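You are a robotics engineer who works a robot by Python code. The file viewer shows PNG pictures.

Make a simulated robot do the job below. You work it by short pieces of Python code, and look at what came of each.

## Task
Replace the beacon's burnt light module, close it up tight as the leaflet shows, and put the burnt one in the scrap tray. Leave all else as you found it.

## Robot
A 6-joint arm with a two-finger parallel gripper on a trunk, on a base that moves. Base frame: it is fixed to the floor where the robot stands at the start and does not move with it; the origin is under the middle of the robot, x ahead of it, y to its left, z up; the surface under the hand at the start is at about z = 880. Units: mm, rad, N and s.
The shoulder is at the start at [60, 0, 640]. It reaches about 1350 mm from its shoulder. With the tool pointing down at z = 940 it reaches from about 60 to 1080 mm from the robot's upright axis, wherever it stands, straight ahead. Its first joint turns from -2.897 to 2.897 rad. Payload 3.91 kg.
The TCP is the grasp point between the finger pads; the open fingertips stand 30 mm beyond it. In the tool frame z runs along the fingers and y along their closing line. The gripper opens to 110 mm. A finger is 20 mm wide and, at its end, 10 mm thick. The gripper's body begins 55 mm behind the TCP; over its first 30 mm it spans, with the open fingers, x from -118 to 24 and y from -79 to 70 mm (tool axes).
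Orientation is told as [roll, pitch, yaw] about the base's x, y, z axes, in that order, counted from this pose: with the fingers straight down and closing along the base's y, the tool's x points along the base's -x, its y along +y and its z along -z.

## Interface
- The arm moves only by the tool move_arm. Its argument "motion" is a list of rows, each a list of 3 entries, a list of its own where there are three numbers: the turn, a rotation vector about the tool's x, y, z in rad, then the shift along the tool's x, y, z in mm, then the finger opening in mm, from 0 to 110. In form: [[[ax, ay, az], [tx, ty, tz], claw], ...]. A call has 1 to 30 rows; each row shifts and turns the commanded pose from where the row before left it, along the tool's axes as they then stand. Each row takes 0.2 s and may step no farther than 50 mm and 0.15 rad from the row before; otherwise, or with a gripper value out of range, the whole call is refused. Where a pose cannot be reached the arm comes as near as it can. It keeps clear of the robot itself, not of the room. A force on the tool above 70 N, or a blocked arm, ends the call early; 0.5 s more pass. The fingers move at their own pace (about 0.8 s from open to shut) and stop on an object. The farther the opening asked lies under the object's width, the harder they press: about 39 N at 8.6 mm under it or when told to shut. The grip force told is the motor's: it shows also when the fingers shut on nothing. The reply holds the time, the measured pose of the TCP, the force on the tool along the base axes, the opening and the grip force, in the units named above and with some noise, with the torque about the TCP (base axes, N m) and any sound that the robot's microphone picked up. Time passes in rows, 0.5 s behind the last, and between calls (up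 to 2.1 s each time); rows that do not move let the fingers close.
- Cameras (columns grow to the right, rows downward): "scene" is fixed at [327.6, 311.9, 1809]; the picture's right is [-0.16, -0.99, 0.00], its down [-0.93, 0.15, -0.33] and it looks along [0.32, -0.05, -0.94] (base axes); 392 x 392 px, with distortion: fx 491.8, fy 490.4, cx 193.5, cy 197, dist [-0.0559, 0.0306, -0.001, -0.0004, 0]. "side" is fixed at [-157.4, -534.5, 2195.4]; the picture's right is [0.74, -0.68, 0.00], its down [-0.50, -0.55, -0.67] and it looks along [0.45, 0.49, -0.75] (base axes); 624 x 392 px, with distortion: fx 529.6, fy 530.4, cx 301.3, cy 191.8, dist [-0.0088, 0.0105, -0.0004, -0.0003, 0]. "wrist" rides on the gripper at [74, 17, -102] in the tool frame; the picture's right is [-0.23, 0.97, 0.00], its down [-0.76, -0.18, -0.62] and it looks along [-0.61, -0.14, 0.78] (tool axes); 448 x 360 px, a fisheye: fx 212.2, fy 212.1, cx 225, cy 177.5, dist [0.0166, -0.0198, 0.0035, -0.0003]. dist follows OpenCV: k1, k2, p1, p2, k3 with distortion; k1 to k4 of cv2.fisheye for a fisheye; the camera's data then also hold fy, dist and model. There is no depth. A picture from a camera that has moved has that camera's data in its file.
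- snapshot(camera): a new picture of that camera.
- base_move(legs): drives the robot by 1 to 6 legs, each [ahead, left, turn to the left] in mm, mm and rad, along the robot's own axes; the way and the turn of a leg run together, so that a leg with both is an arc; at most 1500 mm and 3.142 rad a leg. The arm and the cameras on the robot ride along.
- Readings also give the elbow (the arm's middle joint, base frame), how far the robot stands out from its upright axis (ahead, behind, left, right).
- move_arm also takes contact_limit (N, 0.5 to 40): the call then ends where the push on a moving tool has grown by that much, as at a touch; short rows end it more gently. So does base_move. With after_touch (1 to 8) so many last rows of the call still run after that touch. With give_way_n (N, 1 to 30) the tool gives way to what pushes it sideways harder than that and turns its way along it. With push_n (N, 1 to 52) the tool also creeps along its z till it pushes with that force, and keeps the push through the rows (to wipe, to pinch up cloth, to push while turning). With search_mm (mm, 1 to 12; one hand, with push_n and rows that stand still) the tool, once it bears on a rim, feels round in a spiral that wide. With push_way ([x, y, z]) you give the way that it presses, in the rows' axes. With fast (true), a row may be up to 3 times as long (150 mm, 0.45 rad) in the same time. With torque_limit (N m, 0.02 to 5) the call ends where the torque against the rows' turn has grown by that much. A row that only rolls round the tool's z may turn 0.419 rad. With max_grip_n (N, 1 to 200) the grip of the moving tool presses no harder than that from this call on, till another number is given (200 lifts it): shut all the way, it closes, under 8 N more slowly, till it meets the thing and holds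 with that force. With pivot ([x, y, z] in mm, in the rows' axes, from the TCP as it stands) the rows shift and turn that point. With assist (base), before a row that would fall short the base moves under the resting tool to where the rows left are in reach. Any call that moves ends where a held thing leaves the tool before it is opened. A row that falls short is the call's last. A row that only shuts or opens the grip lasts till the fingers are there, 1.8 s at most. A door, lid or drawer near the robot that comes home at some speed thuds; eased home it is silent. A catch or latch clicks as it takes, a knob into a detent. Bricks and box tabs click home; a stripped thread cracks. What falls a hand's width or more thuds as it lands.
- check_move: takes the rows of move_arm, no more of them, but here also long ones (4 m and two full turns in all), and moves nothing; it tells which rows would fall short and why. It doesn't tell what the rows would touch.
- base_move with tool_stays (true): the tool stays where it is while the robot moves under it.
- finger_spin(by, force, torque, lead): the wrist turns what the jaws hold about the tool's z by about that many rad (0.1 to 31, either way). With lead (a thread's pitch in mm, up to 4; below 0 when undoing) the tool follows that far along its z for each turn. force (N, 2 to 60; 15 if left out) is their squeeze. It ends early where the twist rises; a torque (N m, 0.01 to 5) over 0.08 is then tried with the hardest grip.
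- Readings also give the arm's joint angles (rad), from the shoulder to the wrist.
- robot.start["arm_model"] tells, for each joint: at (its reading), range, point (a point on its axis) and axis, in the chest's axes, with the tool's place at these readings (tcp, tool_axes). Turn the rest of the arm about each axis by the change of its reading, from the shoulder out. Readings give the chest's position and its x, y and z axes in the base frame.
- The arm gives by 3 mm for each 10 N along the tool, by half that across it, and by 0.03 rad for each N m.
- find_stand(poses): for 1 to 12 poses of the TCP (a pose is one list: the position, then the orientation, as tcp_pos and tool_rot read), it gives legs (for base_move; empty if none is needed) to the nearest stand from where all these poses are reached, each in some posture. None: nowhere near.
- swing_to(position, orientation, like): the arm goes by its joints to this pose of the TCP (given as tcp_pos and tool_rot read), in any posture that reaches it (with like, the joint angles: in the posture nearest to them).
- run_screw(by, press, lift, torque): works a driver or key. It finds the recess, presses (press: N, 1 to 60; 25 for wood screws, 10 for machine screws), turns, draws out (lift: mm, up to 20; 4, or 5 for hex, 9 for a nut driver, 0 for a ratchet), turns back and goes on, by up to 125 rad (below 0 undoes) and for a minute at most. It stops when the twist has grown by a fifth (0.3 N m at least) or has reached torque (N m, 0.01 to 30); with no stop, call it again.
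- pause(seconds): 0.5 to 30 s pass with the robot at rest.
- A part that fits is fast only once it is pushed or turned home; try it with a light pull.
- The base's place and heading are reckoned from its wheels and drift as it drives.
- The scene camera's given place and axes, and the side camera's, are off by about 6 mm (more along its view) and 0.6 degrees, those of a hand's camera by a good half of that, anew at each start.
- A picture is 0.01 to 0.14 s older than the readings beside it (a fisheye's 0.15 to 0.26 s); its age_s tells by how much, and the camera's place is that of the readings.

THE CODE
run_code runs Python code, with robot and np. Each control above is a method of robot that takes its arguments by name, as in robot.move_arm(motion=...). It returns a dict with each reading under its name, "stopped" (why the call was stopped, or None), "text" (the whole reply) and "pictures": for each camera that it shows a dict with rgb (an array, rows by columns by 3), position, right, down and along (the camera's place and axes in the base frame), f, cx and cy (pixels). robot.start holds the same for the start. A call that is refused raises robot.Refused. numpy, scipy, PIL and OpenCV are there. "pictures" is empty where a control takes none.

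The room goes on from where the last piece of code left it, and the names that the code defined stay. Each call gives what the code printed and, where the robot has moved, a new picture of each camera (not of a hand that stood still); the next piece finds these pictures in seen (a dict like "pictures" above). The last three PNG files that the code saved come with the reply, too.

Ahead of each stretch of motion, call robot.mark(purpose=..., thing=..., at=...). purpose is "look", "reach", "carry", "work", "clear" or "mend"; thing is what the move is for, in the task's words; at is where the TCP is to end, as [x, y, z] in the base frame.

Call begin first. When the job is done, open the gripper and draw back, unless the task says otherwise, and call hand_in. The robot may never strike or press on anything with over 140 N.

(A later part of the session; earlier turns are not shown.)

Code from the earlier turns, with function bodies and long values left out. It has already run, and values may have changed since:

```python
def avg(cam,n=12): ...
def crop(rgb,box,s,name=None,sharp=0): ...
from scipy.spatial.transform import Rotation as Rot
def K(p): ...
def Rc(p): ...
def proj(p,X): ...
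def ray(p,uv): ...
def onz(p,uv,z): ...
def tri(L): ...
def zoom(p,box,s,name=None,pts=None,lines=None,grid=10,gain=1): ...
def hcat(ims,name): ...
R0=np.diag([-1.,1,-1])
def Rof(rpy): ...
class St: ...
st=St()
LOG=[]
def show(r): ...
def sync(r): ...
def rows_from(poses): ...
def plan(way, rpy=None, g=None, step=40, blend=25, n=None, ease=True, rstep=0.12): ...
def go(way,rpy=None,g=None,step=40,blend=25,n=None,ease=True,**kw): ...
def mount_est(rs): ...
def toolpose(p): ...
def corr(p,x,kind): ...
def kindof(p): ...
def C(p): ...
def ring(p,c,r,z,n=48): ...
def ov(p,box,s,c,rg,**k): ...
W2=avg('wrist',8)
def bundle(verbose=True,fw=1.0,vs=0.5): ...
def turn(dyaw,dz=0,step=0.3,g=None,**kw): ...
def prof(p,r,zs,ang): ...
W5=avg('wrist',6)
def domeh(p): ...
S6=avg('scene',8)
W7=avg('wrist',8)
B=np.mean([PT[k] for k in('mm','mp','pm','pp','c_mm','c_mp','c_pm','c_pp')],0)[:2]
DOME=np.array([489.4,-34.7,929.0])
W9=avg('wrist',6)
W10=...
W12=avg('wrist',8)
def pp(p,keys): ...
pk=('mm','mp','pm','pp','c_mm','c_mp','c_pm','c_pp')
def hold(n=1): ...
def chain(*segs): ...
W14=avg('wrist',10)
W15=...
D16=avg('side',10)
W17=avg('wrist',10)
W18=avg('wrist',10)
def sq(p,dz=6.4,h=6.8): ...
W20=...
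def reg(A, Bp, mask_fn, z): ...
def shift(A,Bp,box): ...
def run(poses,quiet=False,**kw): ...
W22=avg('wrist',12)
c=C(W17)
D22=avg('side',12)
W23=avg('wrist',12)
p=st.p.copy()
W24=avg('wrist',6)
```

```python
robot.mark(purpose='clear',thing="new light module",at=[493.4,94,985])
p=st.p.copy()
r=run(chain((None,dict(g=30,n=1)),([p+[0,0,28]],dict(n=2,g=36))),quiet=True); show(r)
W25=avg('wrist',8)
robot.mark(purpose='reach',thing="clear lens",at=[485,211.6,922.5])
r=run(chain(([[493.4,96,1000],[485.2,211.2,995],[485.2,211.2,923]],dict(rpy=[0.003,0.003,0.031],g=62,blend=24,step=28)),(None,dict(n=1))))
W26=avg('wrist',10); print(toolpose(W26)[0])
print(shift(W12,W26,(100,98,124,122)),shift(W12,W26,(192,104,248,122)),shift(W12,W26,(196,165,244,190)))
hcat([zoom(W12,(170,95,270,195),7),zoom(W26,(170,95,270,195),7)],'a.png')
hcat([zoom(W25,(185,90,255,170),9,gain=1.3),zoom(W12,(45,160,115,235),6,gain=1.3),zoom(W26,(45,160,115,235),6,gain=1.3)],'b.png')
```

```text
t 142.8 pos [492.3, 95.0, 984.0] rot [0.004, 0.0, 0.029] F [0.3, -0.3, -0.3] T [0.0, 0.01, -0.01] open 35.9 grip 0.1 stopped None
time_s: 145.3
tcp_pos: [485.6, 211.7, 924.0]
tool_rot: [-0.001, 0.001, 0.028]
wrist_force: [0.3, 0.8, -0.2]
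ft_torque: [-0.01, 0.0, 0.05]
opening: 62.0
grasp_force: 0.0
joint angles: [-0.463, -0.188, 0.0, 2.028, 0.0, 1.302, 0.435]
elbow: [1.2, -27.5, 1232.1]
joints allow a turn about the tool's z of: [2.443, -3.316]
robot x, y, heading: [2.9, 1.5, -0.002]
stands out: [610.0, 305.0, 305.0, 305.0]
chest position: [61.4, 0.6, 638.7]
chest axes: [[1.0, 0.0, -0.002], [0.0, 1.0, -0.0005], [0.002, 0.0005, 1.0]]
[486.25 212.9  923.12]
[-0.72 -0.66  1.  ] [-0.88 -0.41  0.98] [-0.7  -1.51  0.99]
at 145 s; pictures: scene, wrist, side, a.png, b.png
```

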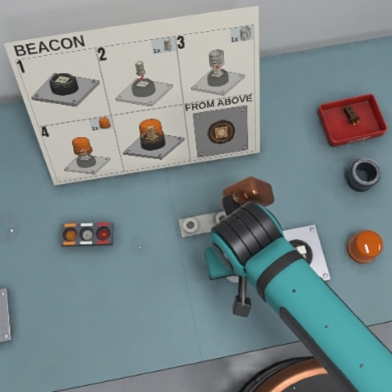

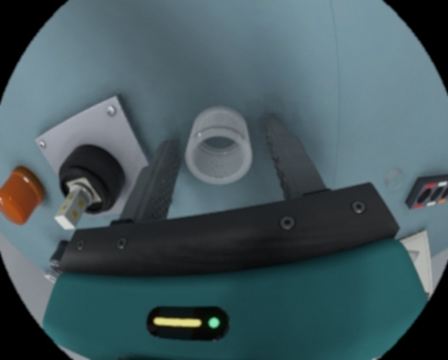

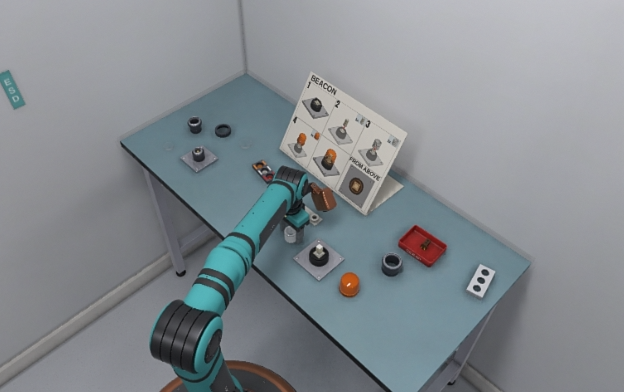

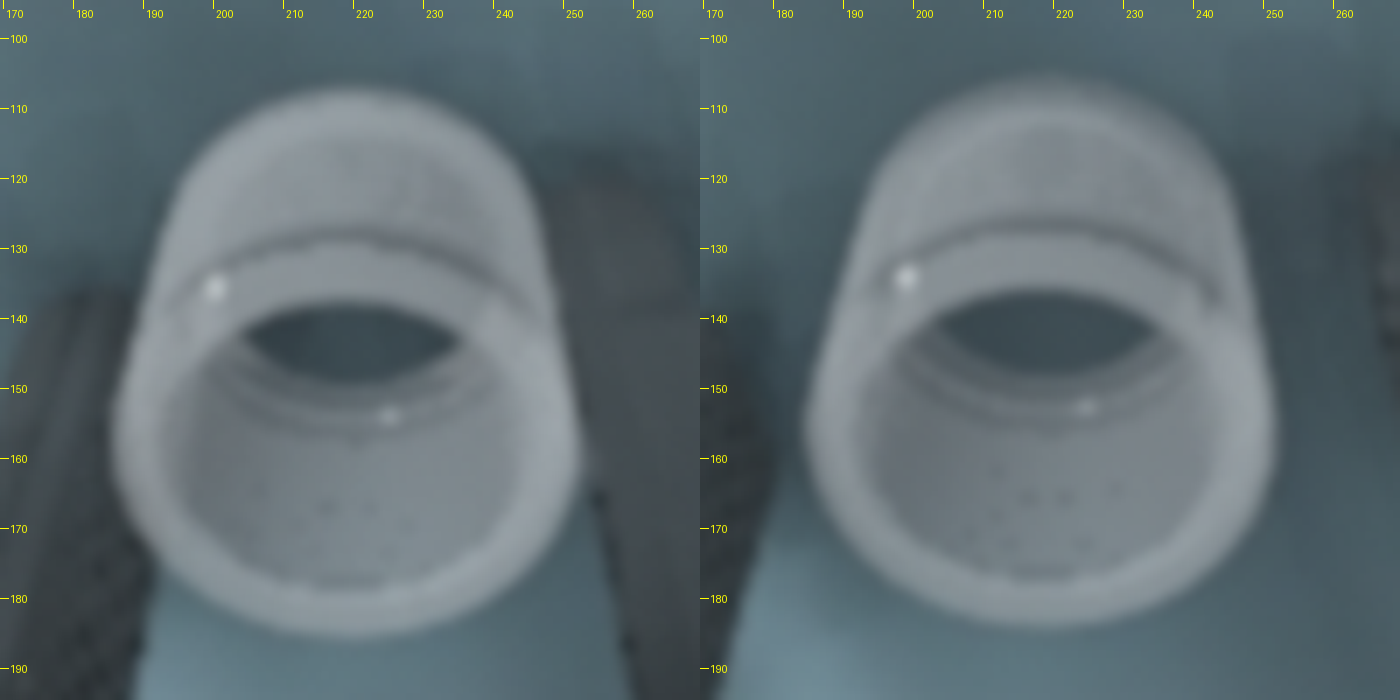

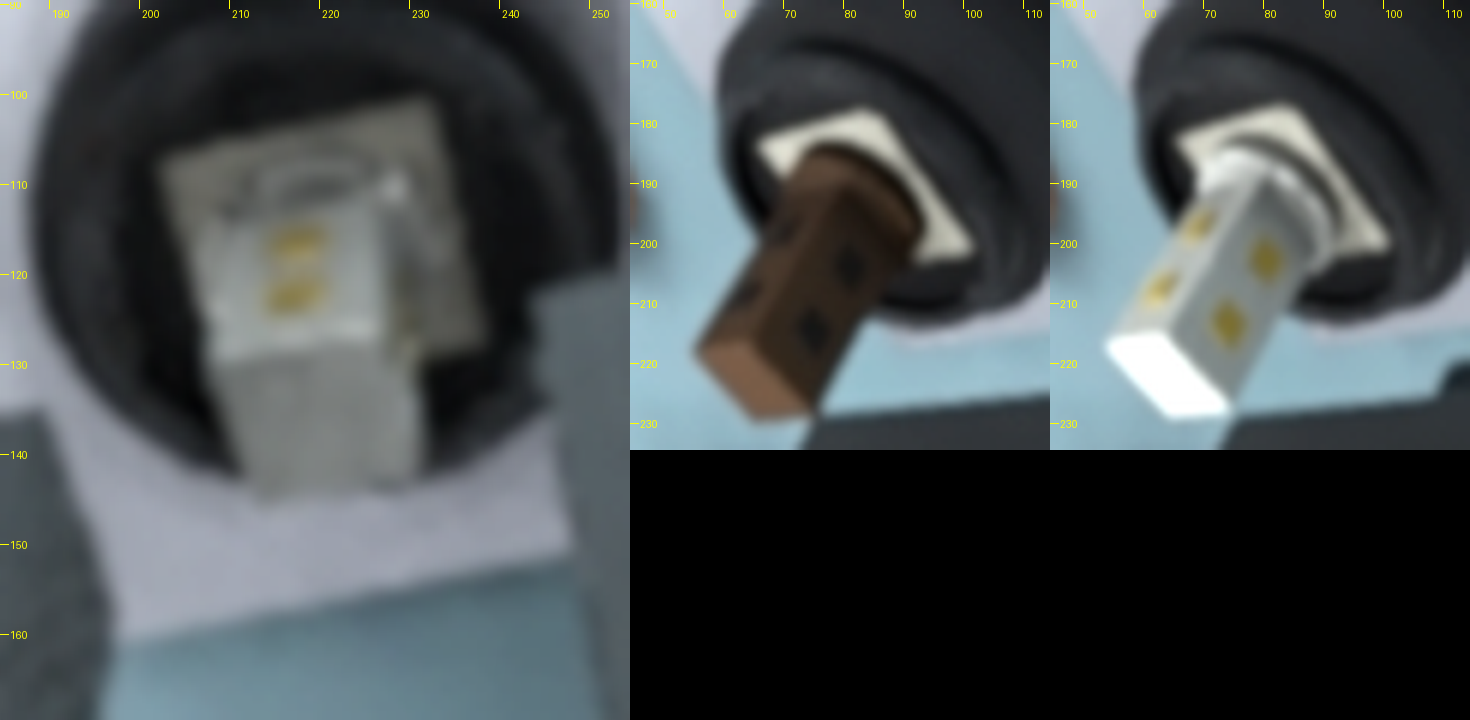

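```python
p=st.p+np.array([-0.4,-0.6,-0.6]); R=st.R
r=run([(p,R,48),(p,R,0),(p,R,0),(p,R,0)],max_grip_n=14,quiet=True); show(r)
W27=avg('wrist',6); print(shift(W12,W27,(196,165,244,190)))
if 36<r['opening']<44:
    robot.mark(purpose='carry',thing="clear lens",at=[493.5,96,958])
    r=run(chain(([[p[0],p[1],1016],[493.4,95.0,1016],[493.4,95.0,997]],dict(blend=22,step=28)),(None,dict(n=1))))
    W28=avg('wrist',10); print(toolpose(W28)[0])
    for k,b in {'sockL':(198,96,212,108),'sockR':(224,90,238,104),'mm':(150,60,175,84),'mp':(246,34,272,60),'lens':(196,165,244,190)}.items(): print(k,shift(W10,W28,b))
    hcat([zoom(W10,(170,65,270,195),7,gain=1.3),zoom(W28,(170,65,270,195),7,gain=1.3)],'a.png')
```

```text
t 147.7 pos [486.5, 212.1, 923.0] rot [-0.001, 0.001, 0.028] F [-0.4, 0.1, 0.8] T [0.01, 0.01, 0.04] open 39.3 grip 11.3 stopped None
[-0.17 -0.57  0.99]
time_s: 150.3
tcp_pos: [493.7, 95.4, 998.0]
tool_rot: [0.001, 0.001, 0.028]
wrist_force: [0.3, -0.5, -0.5]
ft_torque: [0.0, -0.01, 0.02]
opening: 39.3
grasp_force: 11.1
joint angles: [-0.216, -0.258, 0.0, 1.95, 0.002, 1.449, 0.187]
elbow: [-42.6, -22.8, 1225.2]
joints allow a turn about the tool's z of: [2.793, -3.142]
robot x, y, heading: [2.9, 1.5, -0.002]
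stands out: [618.0, 305.0, 305.0, 305.0]
chest position: [61.3, 0.4, 638.7]
chest axes: [[1.0, 0.0, -0.0018], [0.0, 1.0, -0.0002], [0.0018, 0.0002, 1.0]]
[494.69  96.37 998.14]
sockL [-0.29 -1.02  0.95]
sockR [-0.87 -0.64  0.94]
mm [ 0.22 -0.28  0.99]
mp [-1.24 -0.21  0.99]
lens [-0.28 -0.26  0.99]
at 150 s; pictures: scene, wrist, side, a.png
```

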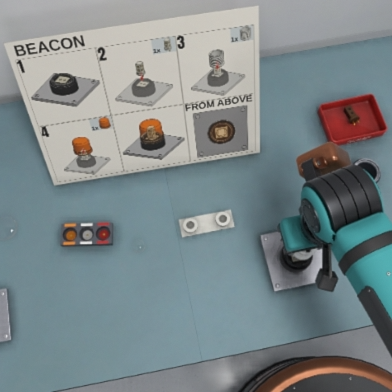

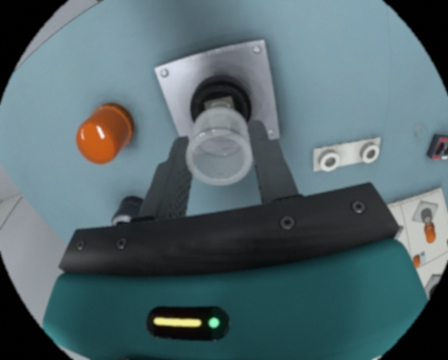

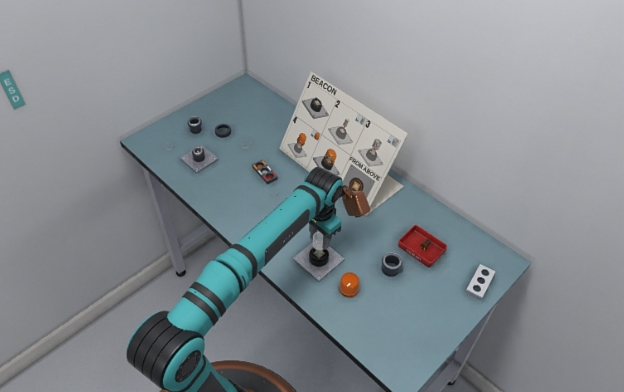

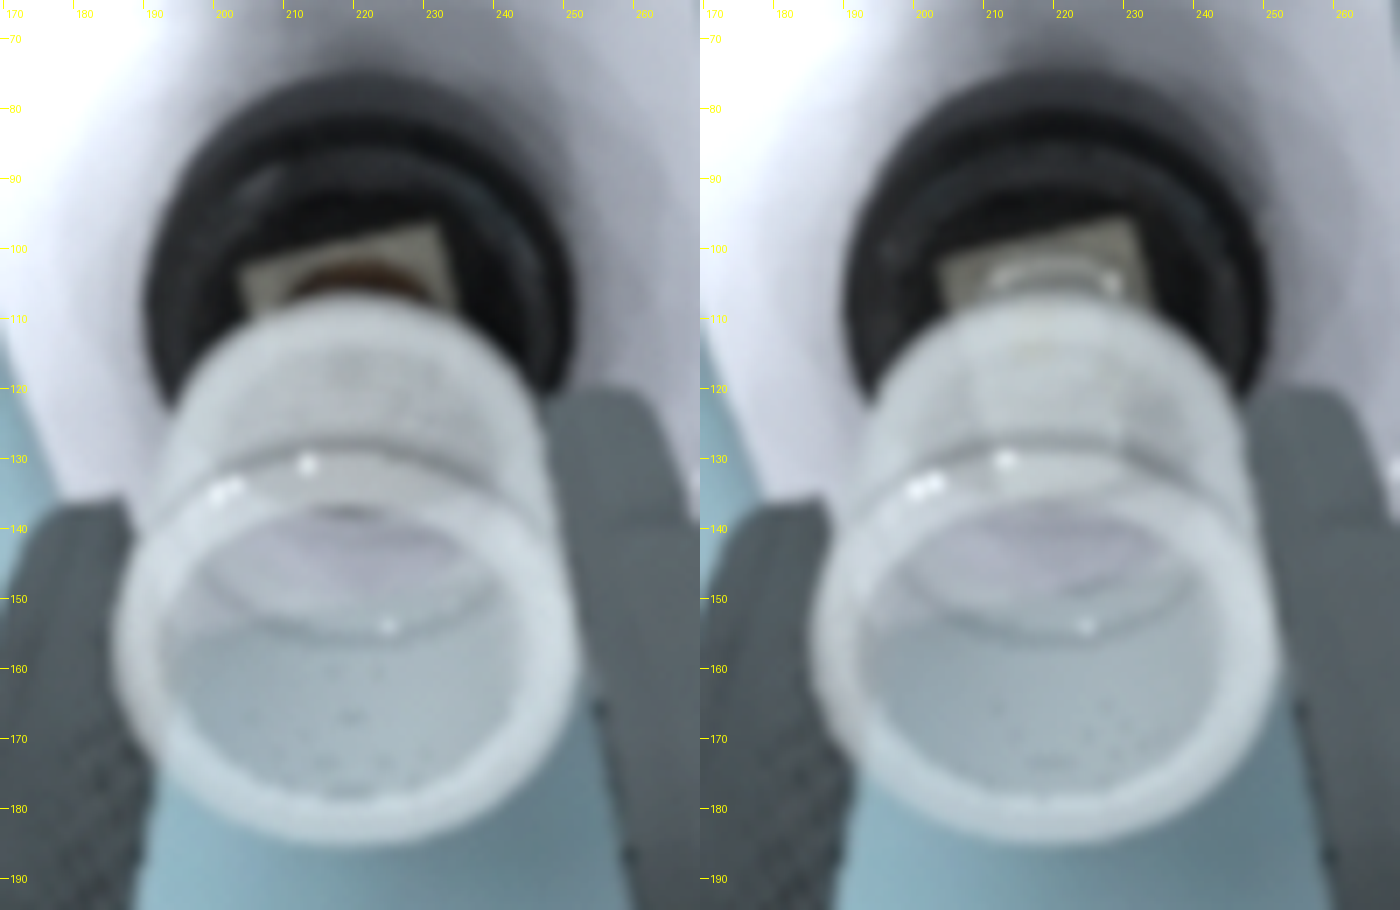

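```python
p=st.p+np.array([-0.1,-0.3,0])
r=run([(p+[0,0,-d],st.R,0) for d in (6,14,22,30,34,37,39,41,43,45)],contact_limit=3)
W29=avg('wrist',10); print(toolpose(W29)[0])
for k,b in {'mm':(138,68,166,96),'mp':(252,38,280,66),'lens':(196,165,244,190),'base':(190,80,250,104)}.items(): print(k,shift(W9,W29,b))
hcat([zoom(W9,(170,75,270,195),7,gain=1.3),zoom(W29,(170,75,270,195),7,gain=1.3)],'a.png')
```

```text
time_s: 153.3
tcp_pos: [493.4, 96.1, 956.4]
tool_rot: [-0.001, 0.001, 0.028]
wrist_force: [0.5, 0.3, 0.2]
ft_torque: [-0.06, -0.01, -0.02]
opening: 39.3
grasp_force: 11.8
joint angles: [-0.218, -0.253, 0.0, 2.021, 0.0, 1.374, 0.19]
elbow: [-39.9, -21.4, 1224.8]
joints allow a turn about the tool's z of: [2.793, -3.142]
robot x, y, heading: [2.9, 1.5, -0.002]
stands out: [617.0, 305.0, 305.0, 305.0]
chest position: [61.2, 0.4, 638.7]
chest axes: [[1.0, 0.0, -0.0018], [0.0, 1.0, -0.0002], [0.0018, 0.0002, 1.0]]
stopped in row 10: the force on the tool changed by as much as was asked; the commanded pose now lies on the row's line, as far along as the tool got
[493.55  97.83 957.32]
mm [-1.93 -0.06  1.  ]
mp [-1.78 -0.83  0.99]
lens [-1.15 -0.68  0.91]
base [-1.29 -0.49  1.  ]
at 153 s; pictures: scene, wrist, side, a.png
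```

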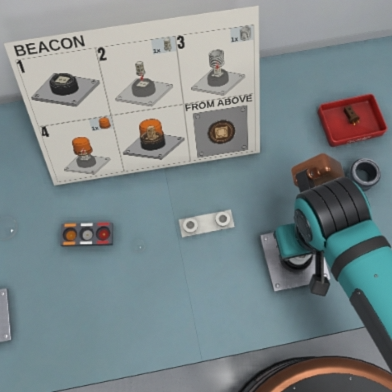

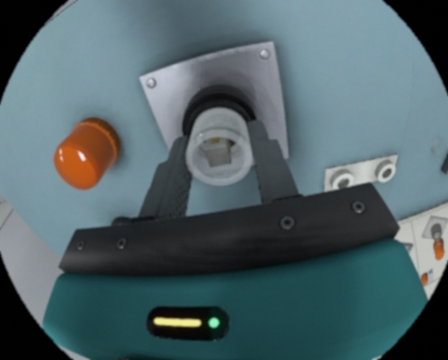

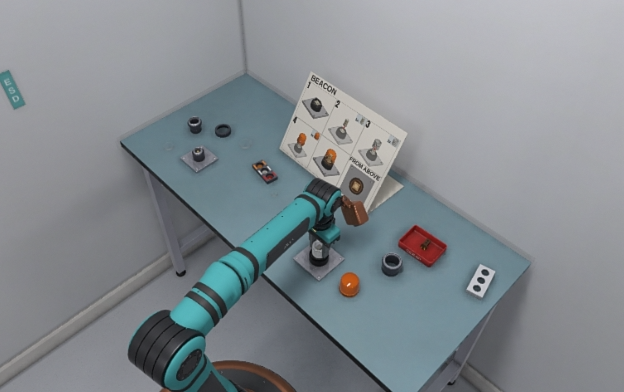

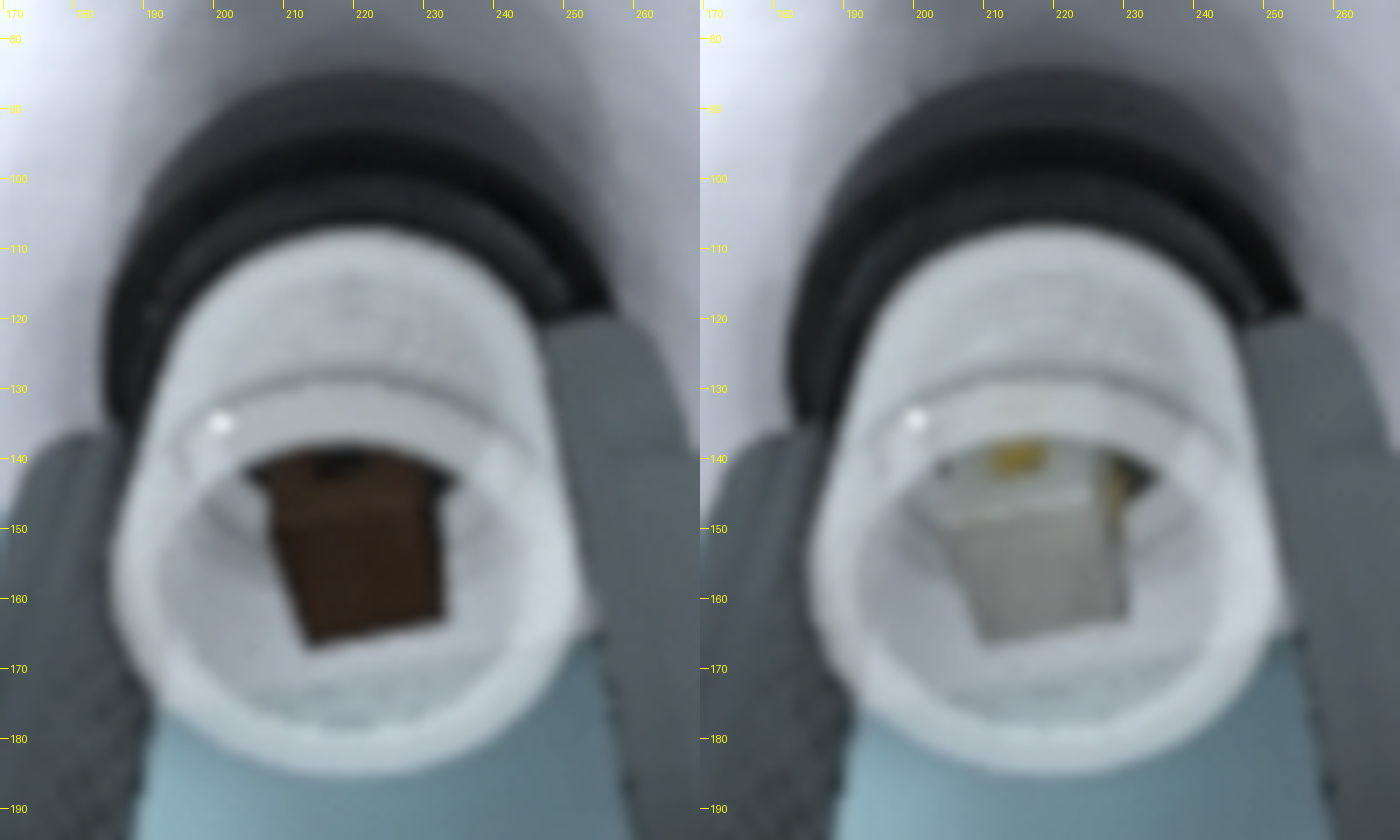

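```python
robot.mark(purpose='clear',thing="clear lens",at=[493.4,96,990])
p=st.p.copy()
r=run(chain((None,dict(g=58,n=1)),([p+[0,0,32]],dict(n=3,g=64))),quiet=True); show(r)
W30=avg('wrist',8)
robot.mark(purpose='reach',thing="beacon's dome",at=list(DOME))
r=run(chain(([[493.3,92,1004],[489,-35.6,1004],[489,-35.6,928.6]],dict(rpy=[0.004,0.003,0.033],g=76,blend=22,step=28)),(None,dict(n=1))))
W31=avg('wrist',10); S31=avg('scene',10); print(toolpose(W31)[0])
print(shift(W7,W31,(318,55,342,78)),shift(W7,W31,(190,92,250,112)),shift(W7,W31,(196,180,244,202)))
hcat([zoom(W7,(165,85,275,205),6.5),zoom(W31,(165,85,275,205),6.5)],'a.png')
hcat([zoom(W7,(340,80,448,195),6.5,gain=1.3),zoom(W31,(340,80,448,195),6.5,gain=1.3)],'b.png')
hcat([zoom(S6,(275,232,320,277),15),zoom(S31,(275,232,320,277),15)],'c.png')
```

```text
t 154.9 pos [493.8, 97.2, 989.0] rot [-0.001, 0.003, 0.028] F [-0.5, 0.0, 0.3] T [0.02, -0.02, 0.04] open 63.4 grip 0.0 stopped None
time_s: 157.4
tcp_pos: [489.2, -35.1, 928.6]
tool_rot: [-0.001, 0.003, 0.028]
wrist_force: [-0.6, -0.2, 0.0]
ft_torque: [-0.02, -0.02, 0.02]
opening: 74.7
grasp_force: 0.0
joint angles: [0.08, -0.269, 0.0, 2.086, 0.0, 1.326, -0.108]
elbow: [-50.1, 9.5, 1225.9]
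joints allow a turn about the tool's z of: [2.967, -2.793]
robot x, y, heading: [2.9, 1.5, -0.002]
stands out: [613.0, 305.0, 305.0, 305.0]
chest position: [61.2, 0.3, 638.7]
chest axes: [[1.0, 0.0, -0.0017], [0.0, 1.0, 0.0001], [0.0017, -0.0001, 1.0]]
[490.96 -32.85 927.05]
Traceback (most recent call last):
  File "code39", line 9, in <module>
    print(shift(W7,W31,(318,55,342,78)),shift(W7,W31,(190,92,250,112)),shift(W7,W31,(196,180,244,202)))
          ~~~~~^^^^^^^^^^^^^^^^^^^^^^^^
  File "code31", line 12, in shift
    cc,w=cv2.findTransformECC(a[y0:y1,x0:x1],b,w,cv2.MOTION_TRANSLATION,(3,100,1e-6),None,1)
         ~~~~~~~~~~~~~~~~~~~~^^^^^^^^^^^^^^^^^^^^^^^^^^^^^^^^^^^^^^^^^^^^^^^^^^^^^^^^^^^^^^^
cv2.error: OpenCV(4.12.0) /io/opencv/modules/video/src/ecc.cpp:589: error: (-7:Iterations do not converge) The algorithm stopped before its convergence. The correlation is going to be minimized. Images may be uncorrelated or non-overlapped in function 'findTransformECC'
at 157 s; pictures: scene, wrist, side
```

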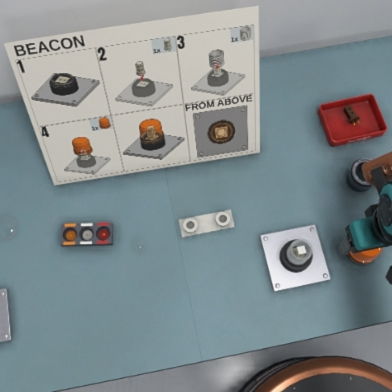

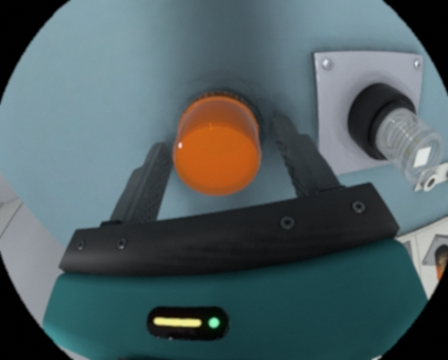

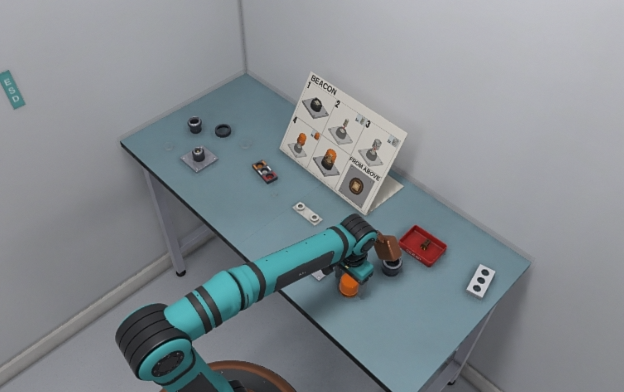

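```python
def sh(A,Bp,b):
    try: return shift(A,Bp,b)
    except Exception as e: return None
print(sh(W7,W31,(190,92,250,112)),sh(W7,W31,(196,180,244,202)),sh(W7,W31,(345,85,390,130)),sh(W7,W31,(385,115,415,145)),sh(W7,W31,(372,105,400,150)))
hcat([zoom(W7,(165,85,275,205),6.5),zoom(W31,(165,85,275,205),6.5)],'a.png')
hcat([zoom(W7,(340,80,448,195),6.5,gain=1.3),zoom(W31,(338,78,446,193),6.5,gain=1.3)],'b.png')
hcat([zoom(S6,(275,232,320,277),15),zoom(S31,(275,232,320,277),15)],'c.png')
```

```text
[-2.13 -1.14  0.99] [-1.76 -2.17  0.99] [-2.19 -1.81  1.  ] [-1.74 -2.55  0.9 ] [-1.91 -2.37  0.99]
at 157 s; pictures: a.png, b.png, c.png
```

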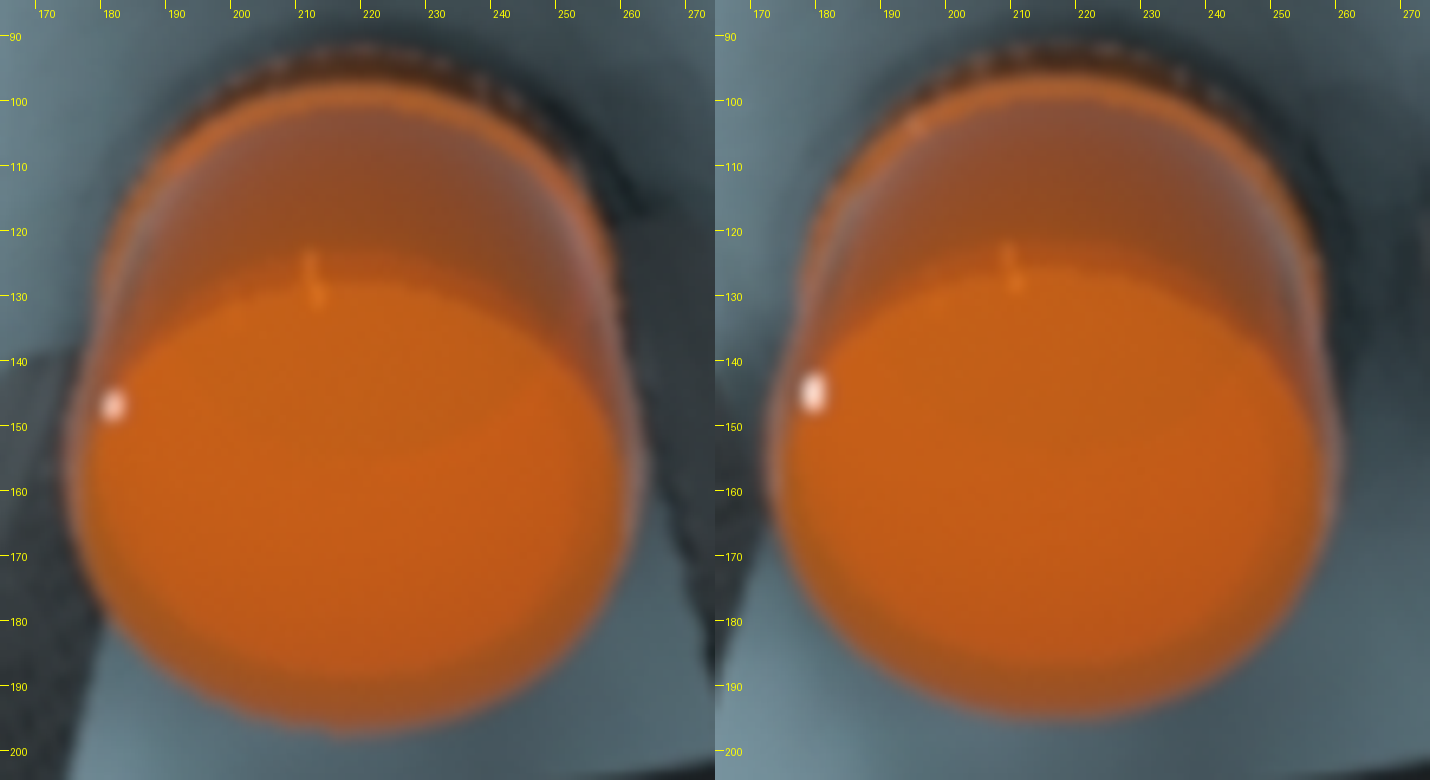

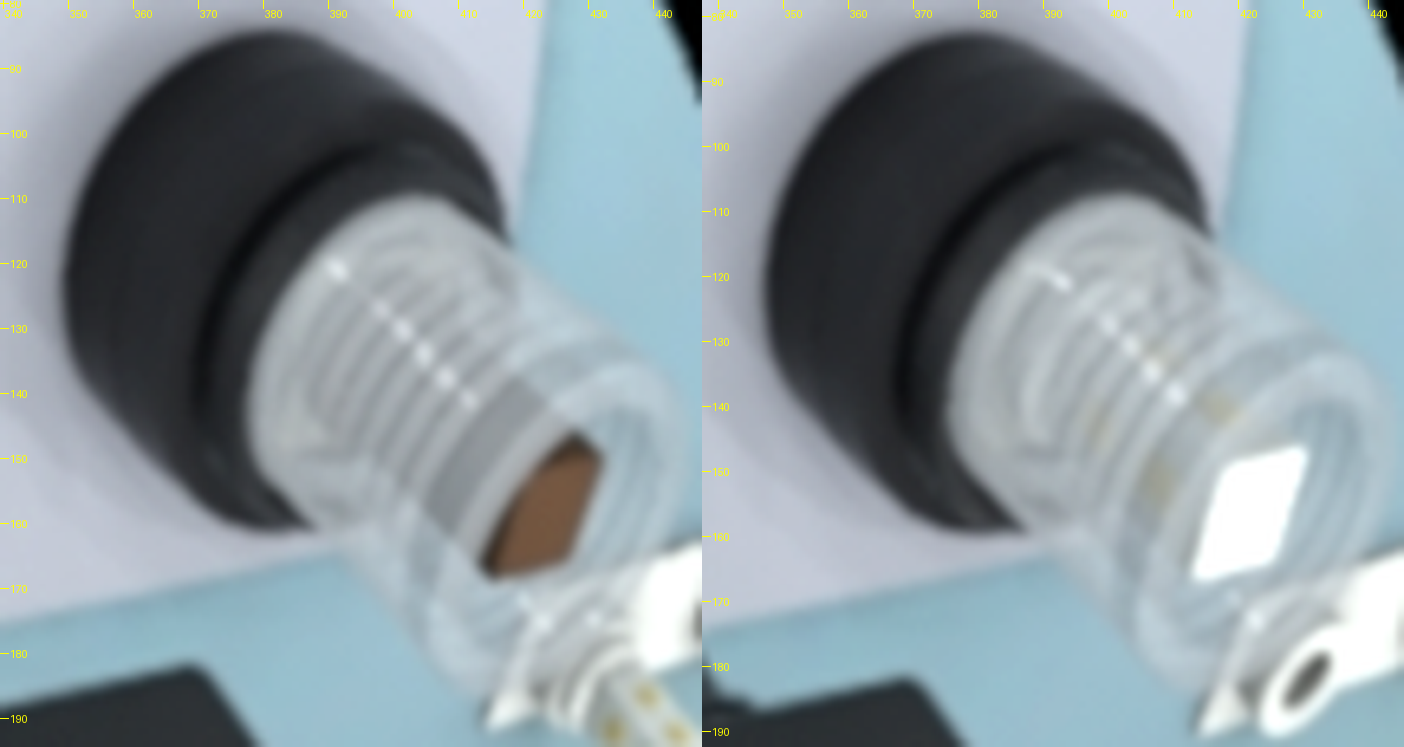

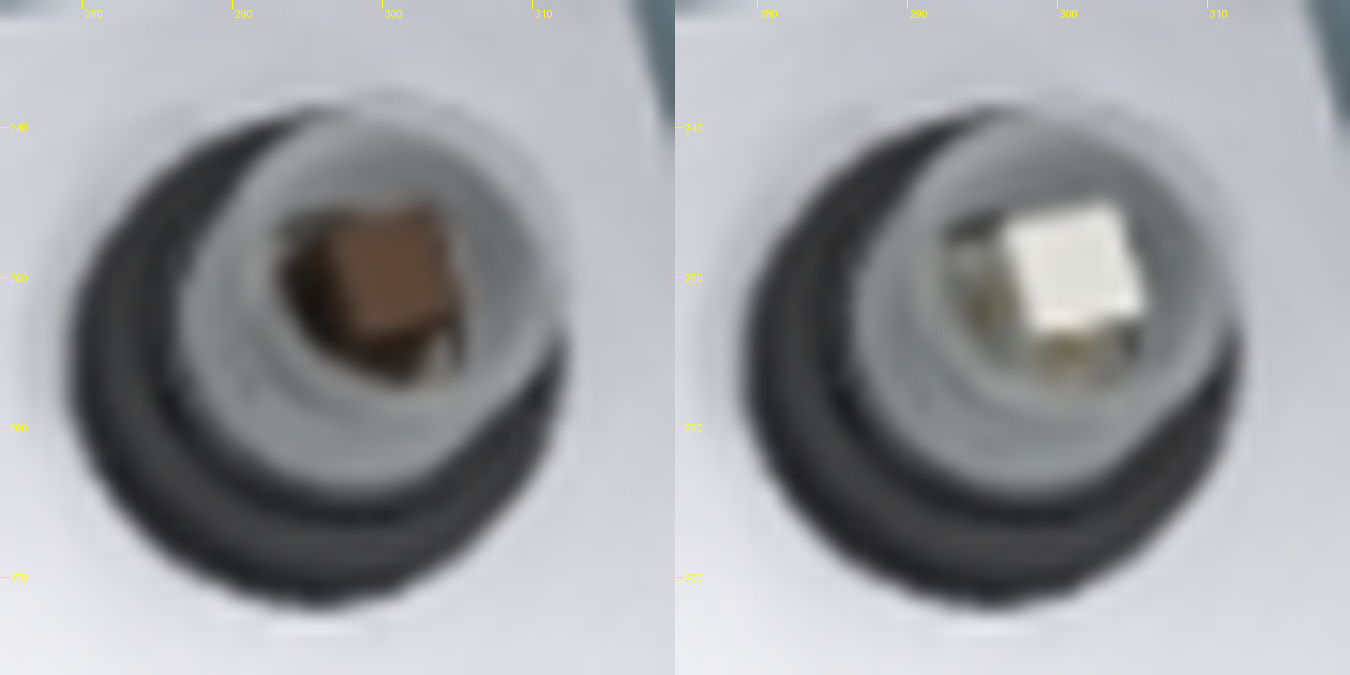

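```python
st.R=Rof([-0.001,0.002,0.028])
p=st.p+np.array([-1.4,-1.0,0]); R=Rof([0,0.001,0.028])
r=run([(p,R,62),(p,R,0),(p,R,0),(p,R,0)],max_grip_n=25,quiet=True); show(r)
W32=avg('wrist',8); print(sh(W7,W32,(190,92,250,112)),sh(W7,W32,(196,180,244,202)))
if 50<r['opening']<58:
    robot.mark(purpose='carry',thing="beacon's dome",at=[493.5,95.9,966])
    r=run(chain(([[p[0],p[1],1032],[493.3,94.2,1032],[493.3,94.2,1010]],dict(rpy=[0,0,2.79],blend=22,n=23)),(None,dict(n=1))))
    W33=avg('wrist',10); print(toolpose(W33)[0],sh(W5,W33,(196,180,244,202)))
    t,R_=toolpose(W33)
    hcat([zoom(W33,(130,15,310,205),6,pts=pp(W33,pk),lines=[ring(W33,B,29,888.6)])],'a.png')
```

```text
t 158.8 pos [487.5, -35.1, 929.7] rot [0.006, 0.0, 0.028] F [0.8, 0.2, 0.6] T [0.01, -0.03, 0.03] open 54.8 grip 23.7 stopped None
[0.34 0.95 1.  ] [0.04 0.36 1.  ]
time_s: 163.9
tcp_pos: [494.2, 95.8, 1012.1]
tool_rot: [-0.002, -0.001, 2.788]
wrist_force: [-0.5, 0.8, -1.7]
ft_torque: [0.0, -0.02, 0.02]
opening: 54.8
grasp_force: 23.4
joint angles: [-0.215, -0.26, 0.0, 1.927, 0.002, 1.473, -2.571]
elbow: [-45.8, -24.0, 1225.8]
joints allow a turn about the tool's z of: [5.585, -0.349]
robot x, y, heading: [2.9, 1.5, -0.002]
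stands out: [583.0, 305.0, 305.0, 305.0]
chest position: [61.2, 0.4, 638.7]
chest axes: [[1.0, 0.0, -0.0018], [0.0, 1.0, -0.0002], [0.0018, 0.0002, 1.0]]
[ 493.47   95.36 1012.03] [0.43 0.19 0.98]
at 164 s; pictures: scene, wrist, side, a.png
```

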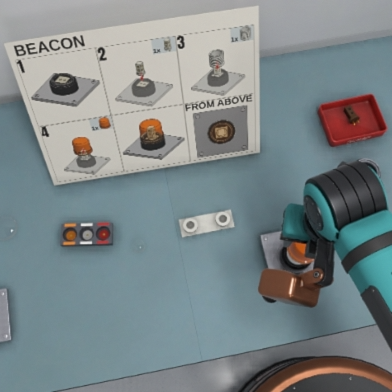

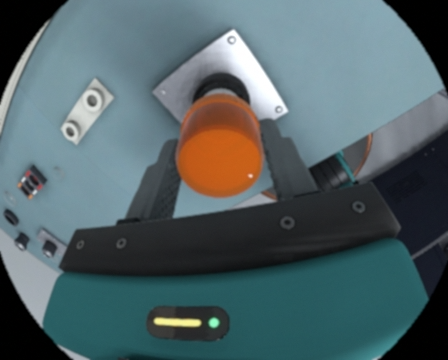

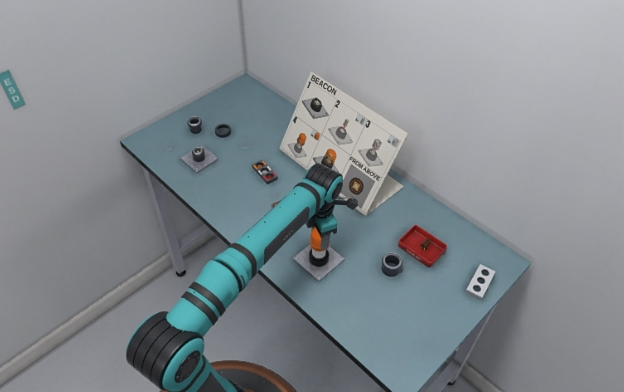

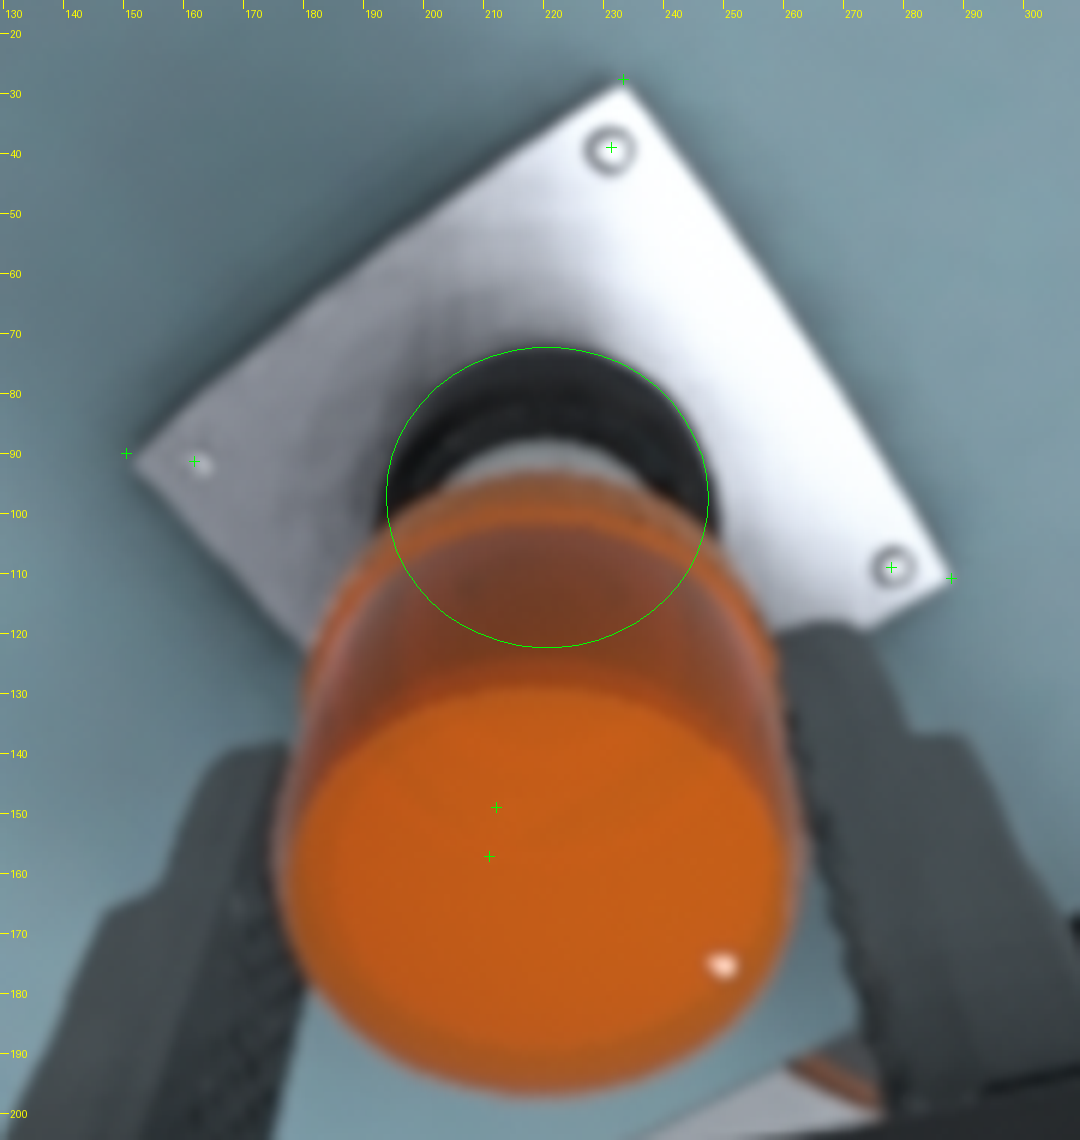

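```python
p=st.p+np.array([0,0.2,0])
r=run([(p+[0,0,-d],st.R,0) for d in (8,18,28,36,41,44,46,48,50,52)],contact_limit=4)
W34=avg('wrist',10); print(toolpose(W34)[0],domeh(W34),domeh(W5),domeh(W2))
for k,b in {'a':(222,30,246,52),'b':(276,113,300,137),'c':(138,92,162,116),'dome':(196,180,244,202),'base':(195,74,245,88)}.items(): print(k,sh(W5,W34,b))
hcat([zoom(W5,(165,65,275,205),6.5,gain=1.3),zoom(W34,(165,65,275,205),6.5,gain=1.3)],'a.png')
```

```text
time_s: 167.1
tcp_pos: [494.1, 95.2, 964.4]
tool_rot: [0.0, -0.001, 2.788]
wrist_force: [1.0, -1.3, 0.6]
ft_torque: [0.0, 0.02, 0.01]
opening: 54.8
grasp_force: 22.9
joint angles: [-0.216, -0.255, 0.0, 2.011, 0.002, 1.386, -2.571]
elbow: [-44.1, -24.2, 1225.5]
joints allow a turn about the tool's z of: [5.585, -0.349]
robot x, y, heading: [2.9, 1.5, -0.002]
stands out: [583.0, 305.0, 305.0, 305.0]
chest position: [61.2, 0.4, 638.7]
chest axes: [[1.0, -0.0001, -0.0017], [0.0001, 1.0, -0.0001], [0.0017, 0.0001, 1.0]]
stopped in row 10: the force on the tool changed by as much as was asked; the commanded pose now lies on the row's line, as far along as the tool got
[494.13  95.24 963.17] [913.25 966.   961.75] [920.25 971.   967.25] [913.75 963.75 958.75]
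a [0.18 0.46 0.99]
b [1.31 1.98 0.98]
c [-1.33  2.24  0.99]
dome [0.6  0.18 1.  ]
base [0.44 1.93 0.99]
at 167 s; pictures: scene, wrist, side, a.png
```

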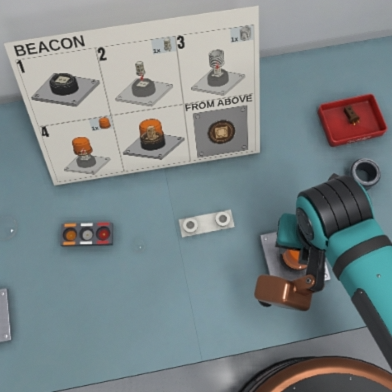

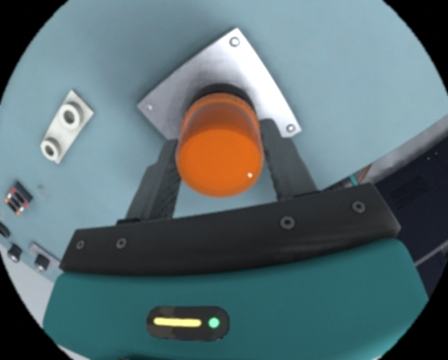

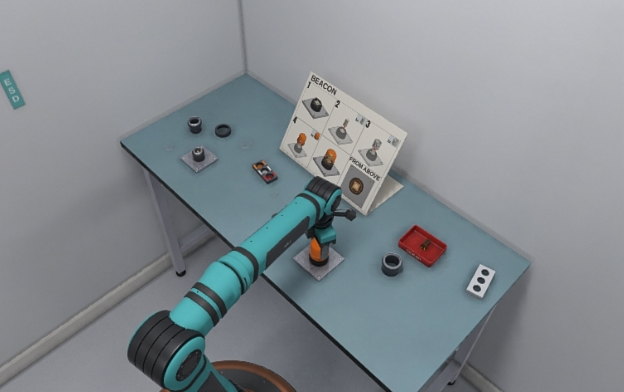

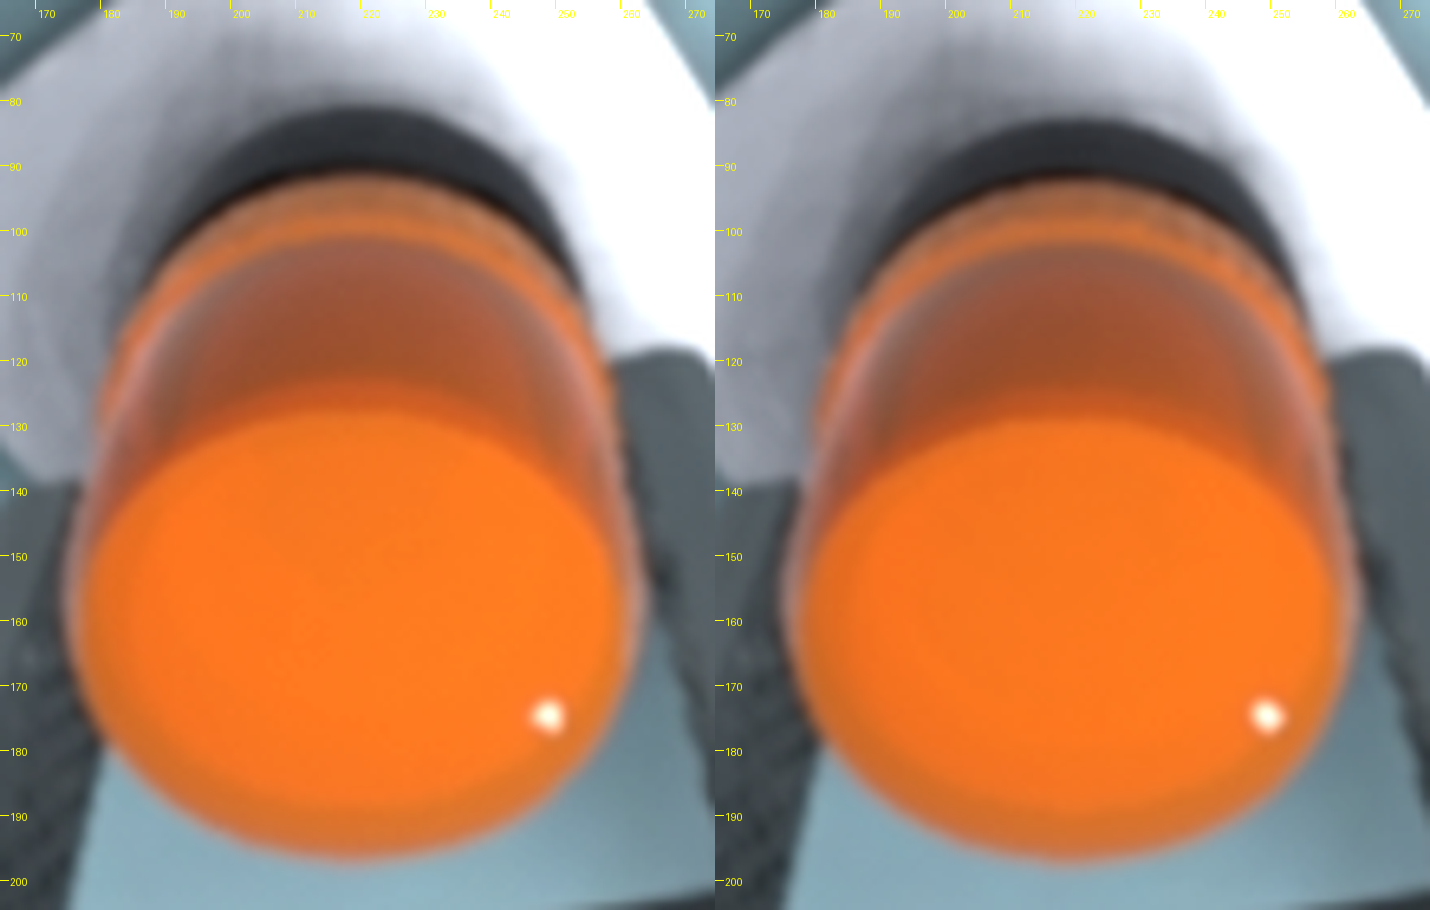

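```python
robot.mark(purpose='work',thing="beacon's dome",at=[493.5,95.9,960])
def roll(total,step=0.33,dz=0,g=0,**kw):
    n=int(np.ceil(abs(total)/step))+1; w=np.ones(n); w[0]=w[-1]=.5; w/=w.sum()
    rows=[[[0,0,float(total*x)],[0,0,float(dz*x)],g] for x in w]
    r=robot.move_arm(motion=rows,**kw); LOG.append(r); return r
r=roll(5.3,step=0.28,push_n=5,torque_limit=0.4); print(r['text'])
W35=avg('wrist',10); print(toolpose(W35)[0],domeh(W35))
zoom(W35,(130,25,310,205),5,'a.png',gain=1.2)
```

```text
time_s: 171.7
tcp_pos: [493.5, 95.5, 961.6]
tool_rot: [0.0, 0.002, -2.506]
wrist_force: [1.3, 2.1, 3.6]
ft_torque: [-0.02, 0.01, 0.0]
opening: 54.8
grasp_force: 23.0
joint angles: [-0.216, -0.255, 0.0, 2.014, 0.002, 1.381, 2.723]
elbow: [-45.4, -24.1, 1225.9]
joints allow a turn about the tool's z of: [0.175, -5.585]
robot x, y, heading: [2.9, 1.5, -0.002]
stands out: [588.0, 305.0, 305.0, 305.0]
chest position: [61.2, 0.5, 638.7]
chest axes: [[1.0, 0.0, -0.0017], [0.0, 1.0, -0.0003], [0.0017, 0.0003, 1.0]]
[494.19  95.74 961.04] [911.25 964.5  960.25]
at 172 s; pictures: scene, wrist, side, a.png
```

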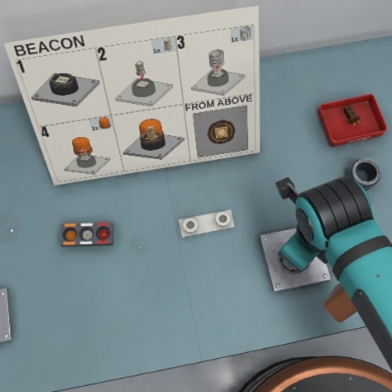

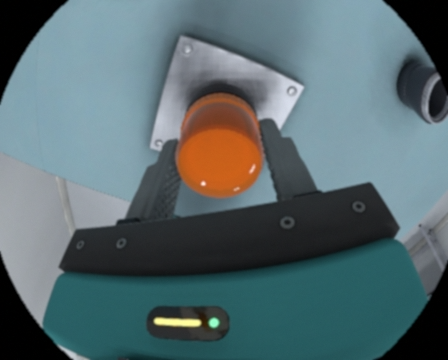

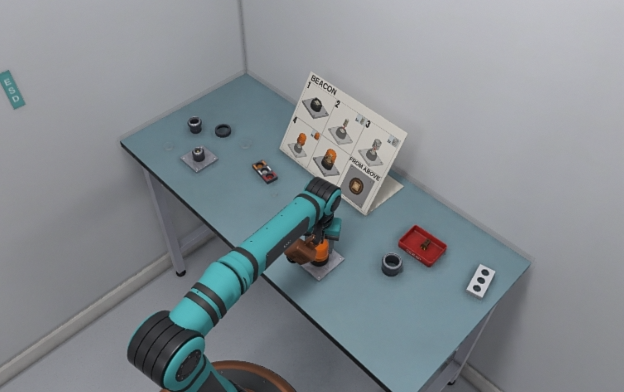

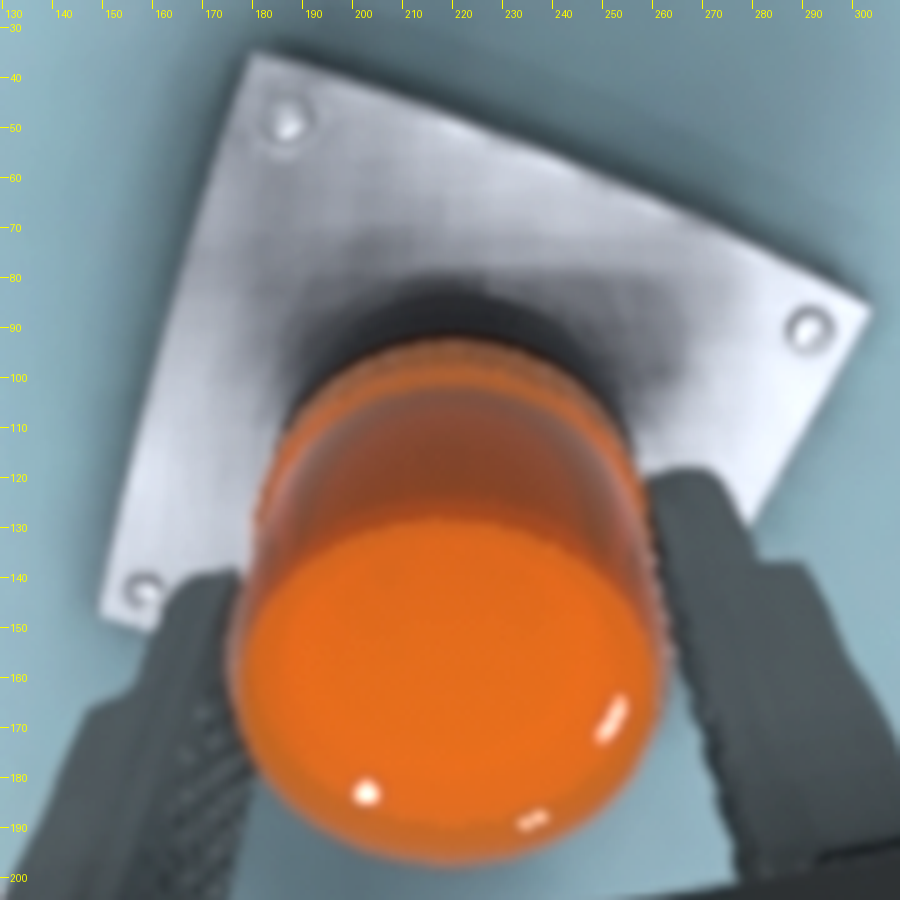

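```python
def regrip(back,up=1.2):
    n=int(np.ceil(abs(back)/0.39))+1; w=np.ones(n); w[0]=w[-1]=.5; w/=w.sum()
    rows=[[[0,0,0],[0,0,-up],68]]+[[[0,0,float(-back*x)],[0,0,0],68] for x in w]+[[[0,0,0],[0,0,0],60],[[0,0,0],[0,0,0],0],[[0,0,0],[0,0,0],0]]
    r=robot.move_arm(motion=rows,max_grip_n=30); LOG.append(r); return r
TOT=5.3
r=regrip(5.3); show(r)
y0=r['tool_rot'][2]
r=roll(5.3,step=0.28,push_n=4,torque_limit=0.4); print(r['text'])
TOT+=(y0-r['tool_rot'][2])%(2*np.pi); print('total',TOT)
W36=avg('wrist',10); print(toolpose(W36)[0],domeh(W36))
```

```text
t 176.4 pos [493.2, 95.4, 961.4] rot [-0.001, 0.003, 2.792] F [0.8, 4.0, -0.4] T [0.01, -0.01, 0.0] open 53.9 grip 26.8 stopped None
time_s: 181.1
tcp_pos: [493.6, 95.7, 960.7]
tool_rot: [-0.001, -0.001, -2.499]
wrist_force: [0.4, 2.2, 5.0]
ft_torque: [0.0, -0.05, 0.04]
opening: 53.9
grasp_force: 26.6
joint angles: [-0.216, -0.255, 0.0, 2.016, 0.002, 1.379, 2.716]
elbow: [-40.6, -22.7, 1227.2]
joints allow a turn about the tool's z of: [0.175, -5.585]
robot x, y, heading: [2.9, 1.5, -0.002]
stands out: [588.0, 305.0, 305.0, 305.0]
chest position: [61.1, 0.5, 638.7]
chest axes: [[1.0, 0.0, -0.0016], [0.0, 1.0, -0.0004], [0.0016, 0.0004, 1.0]]
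total 10.591000000000001
[493.01  97.54 960.88] [913.75 964.5  960.5 ]
at 181 s; pictures: scene, wrist, side
```

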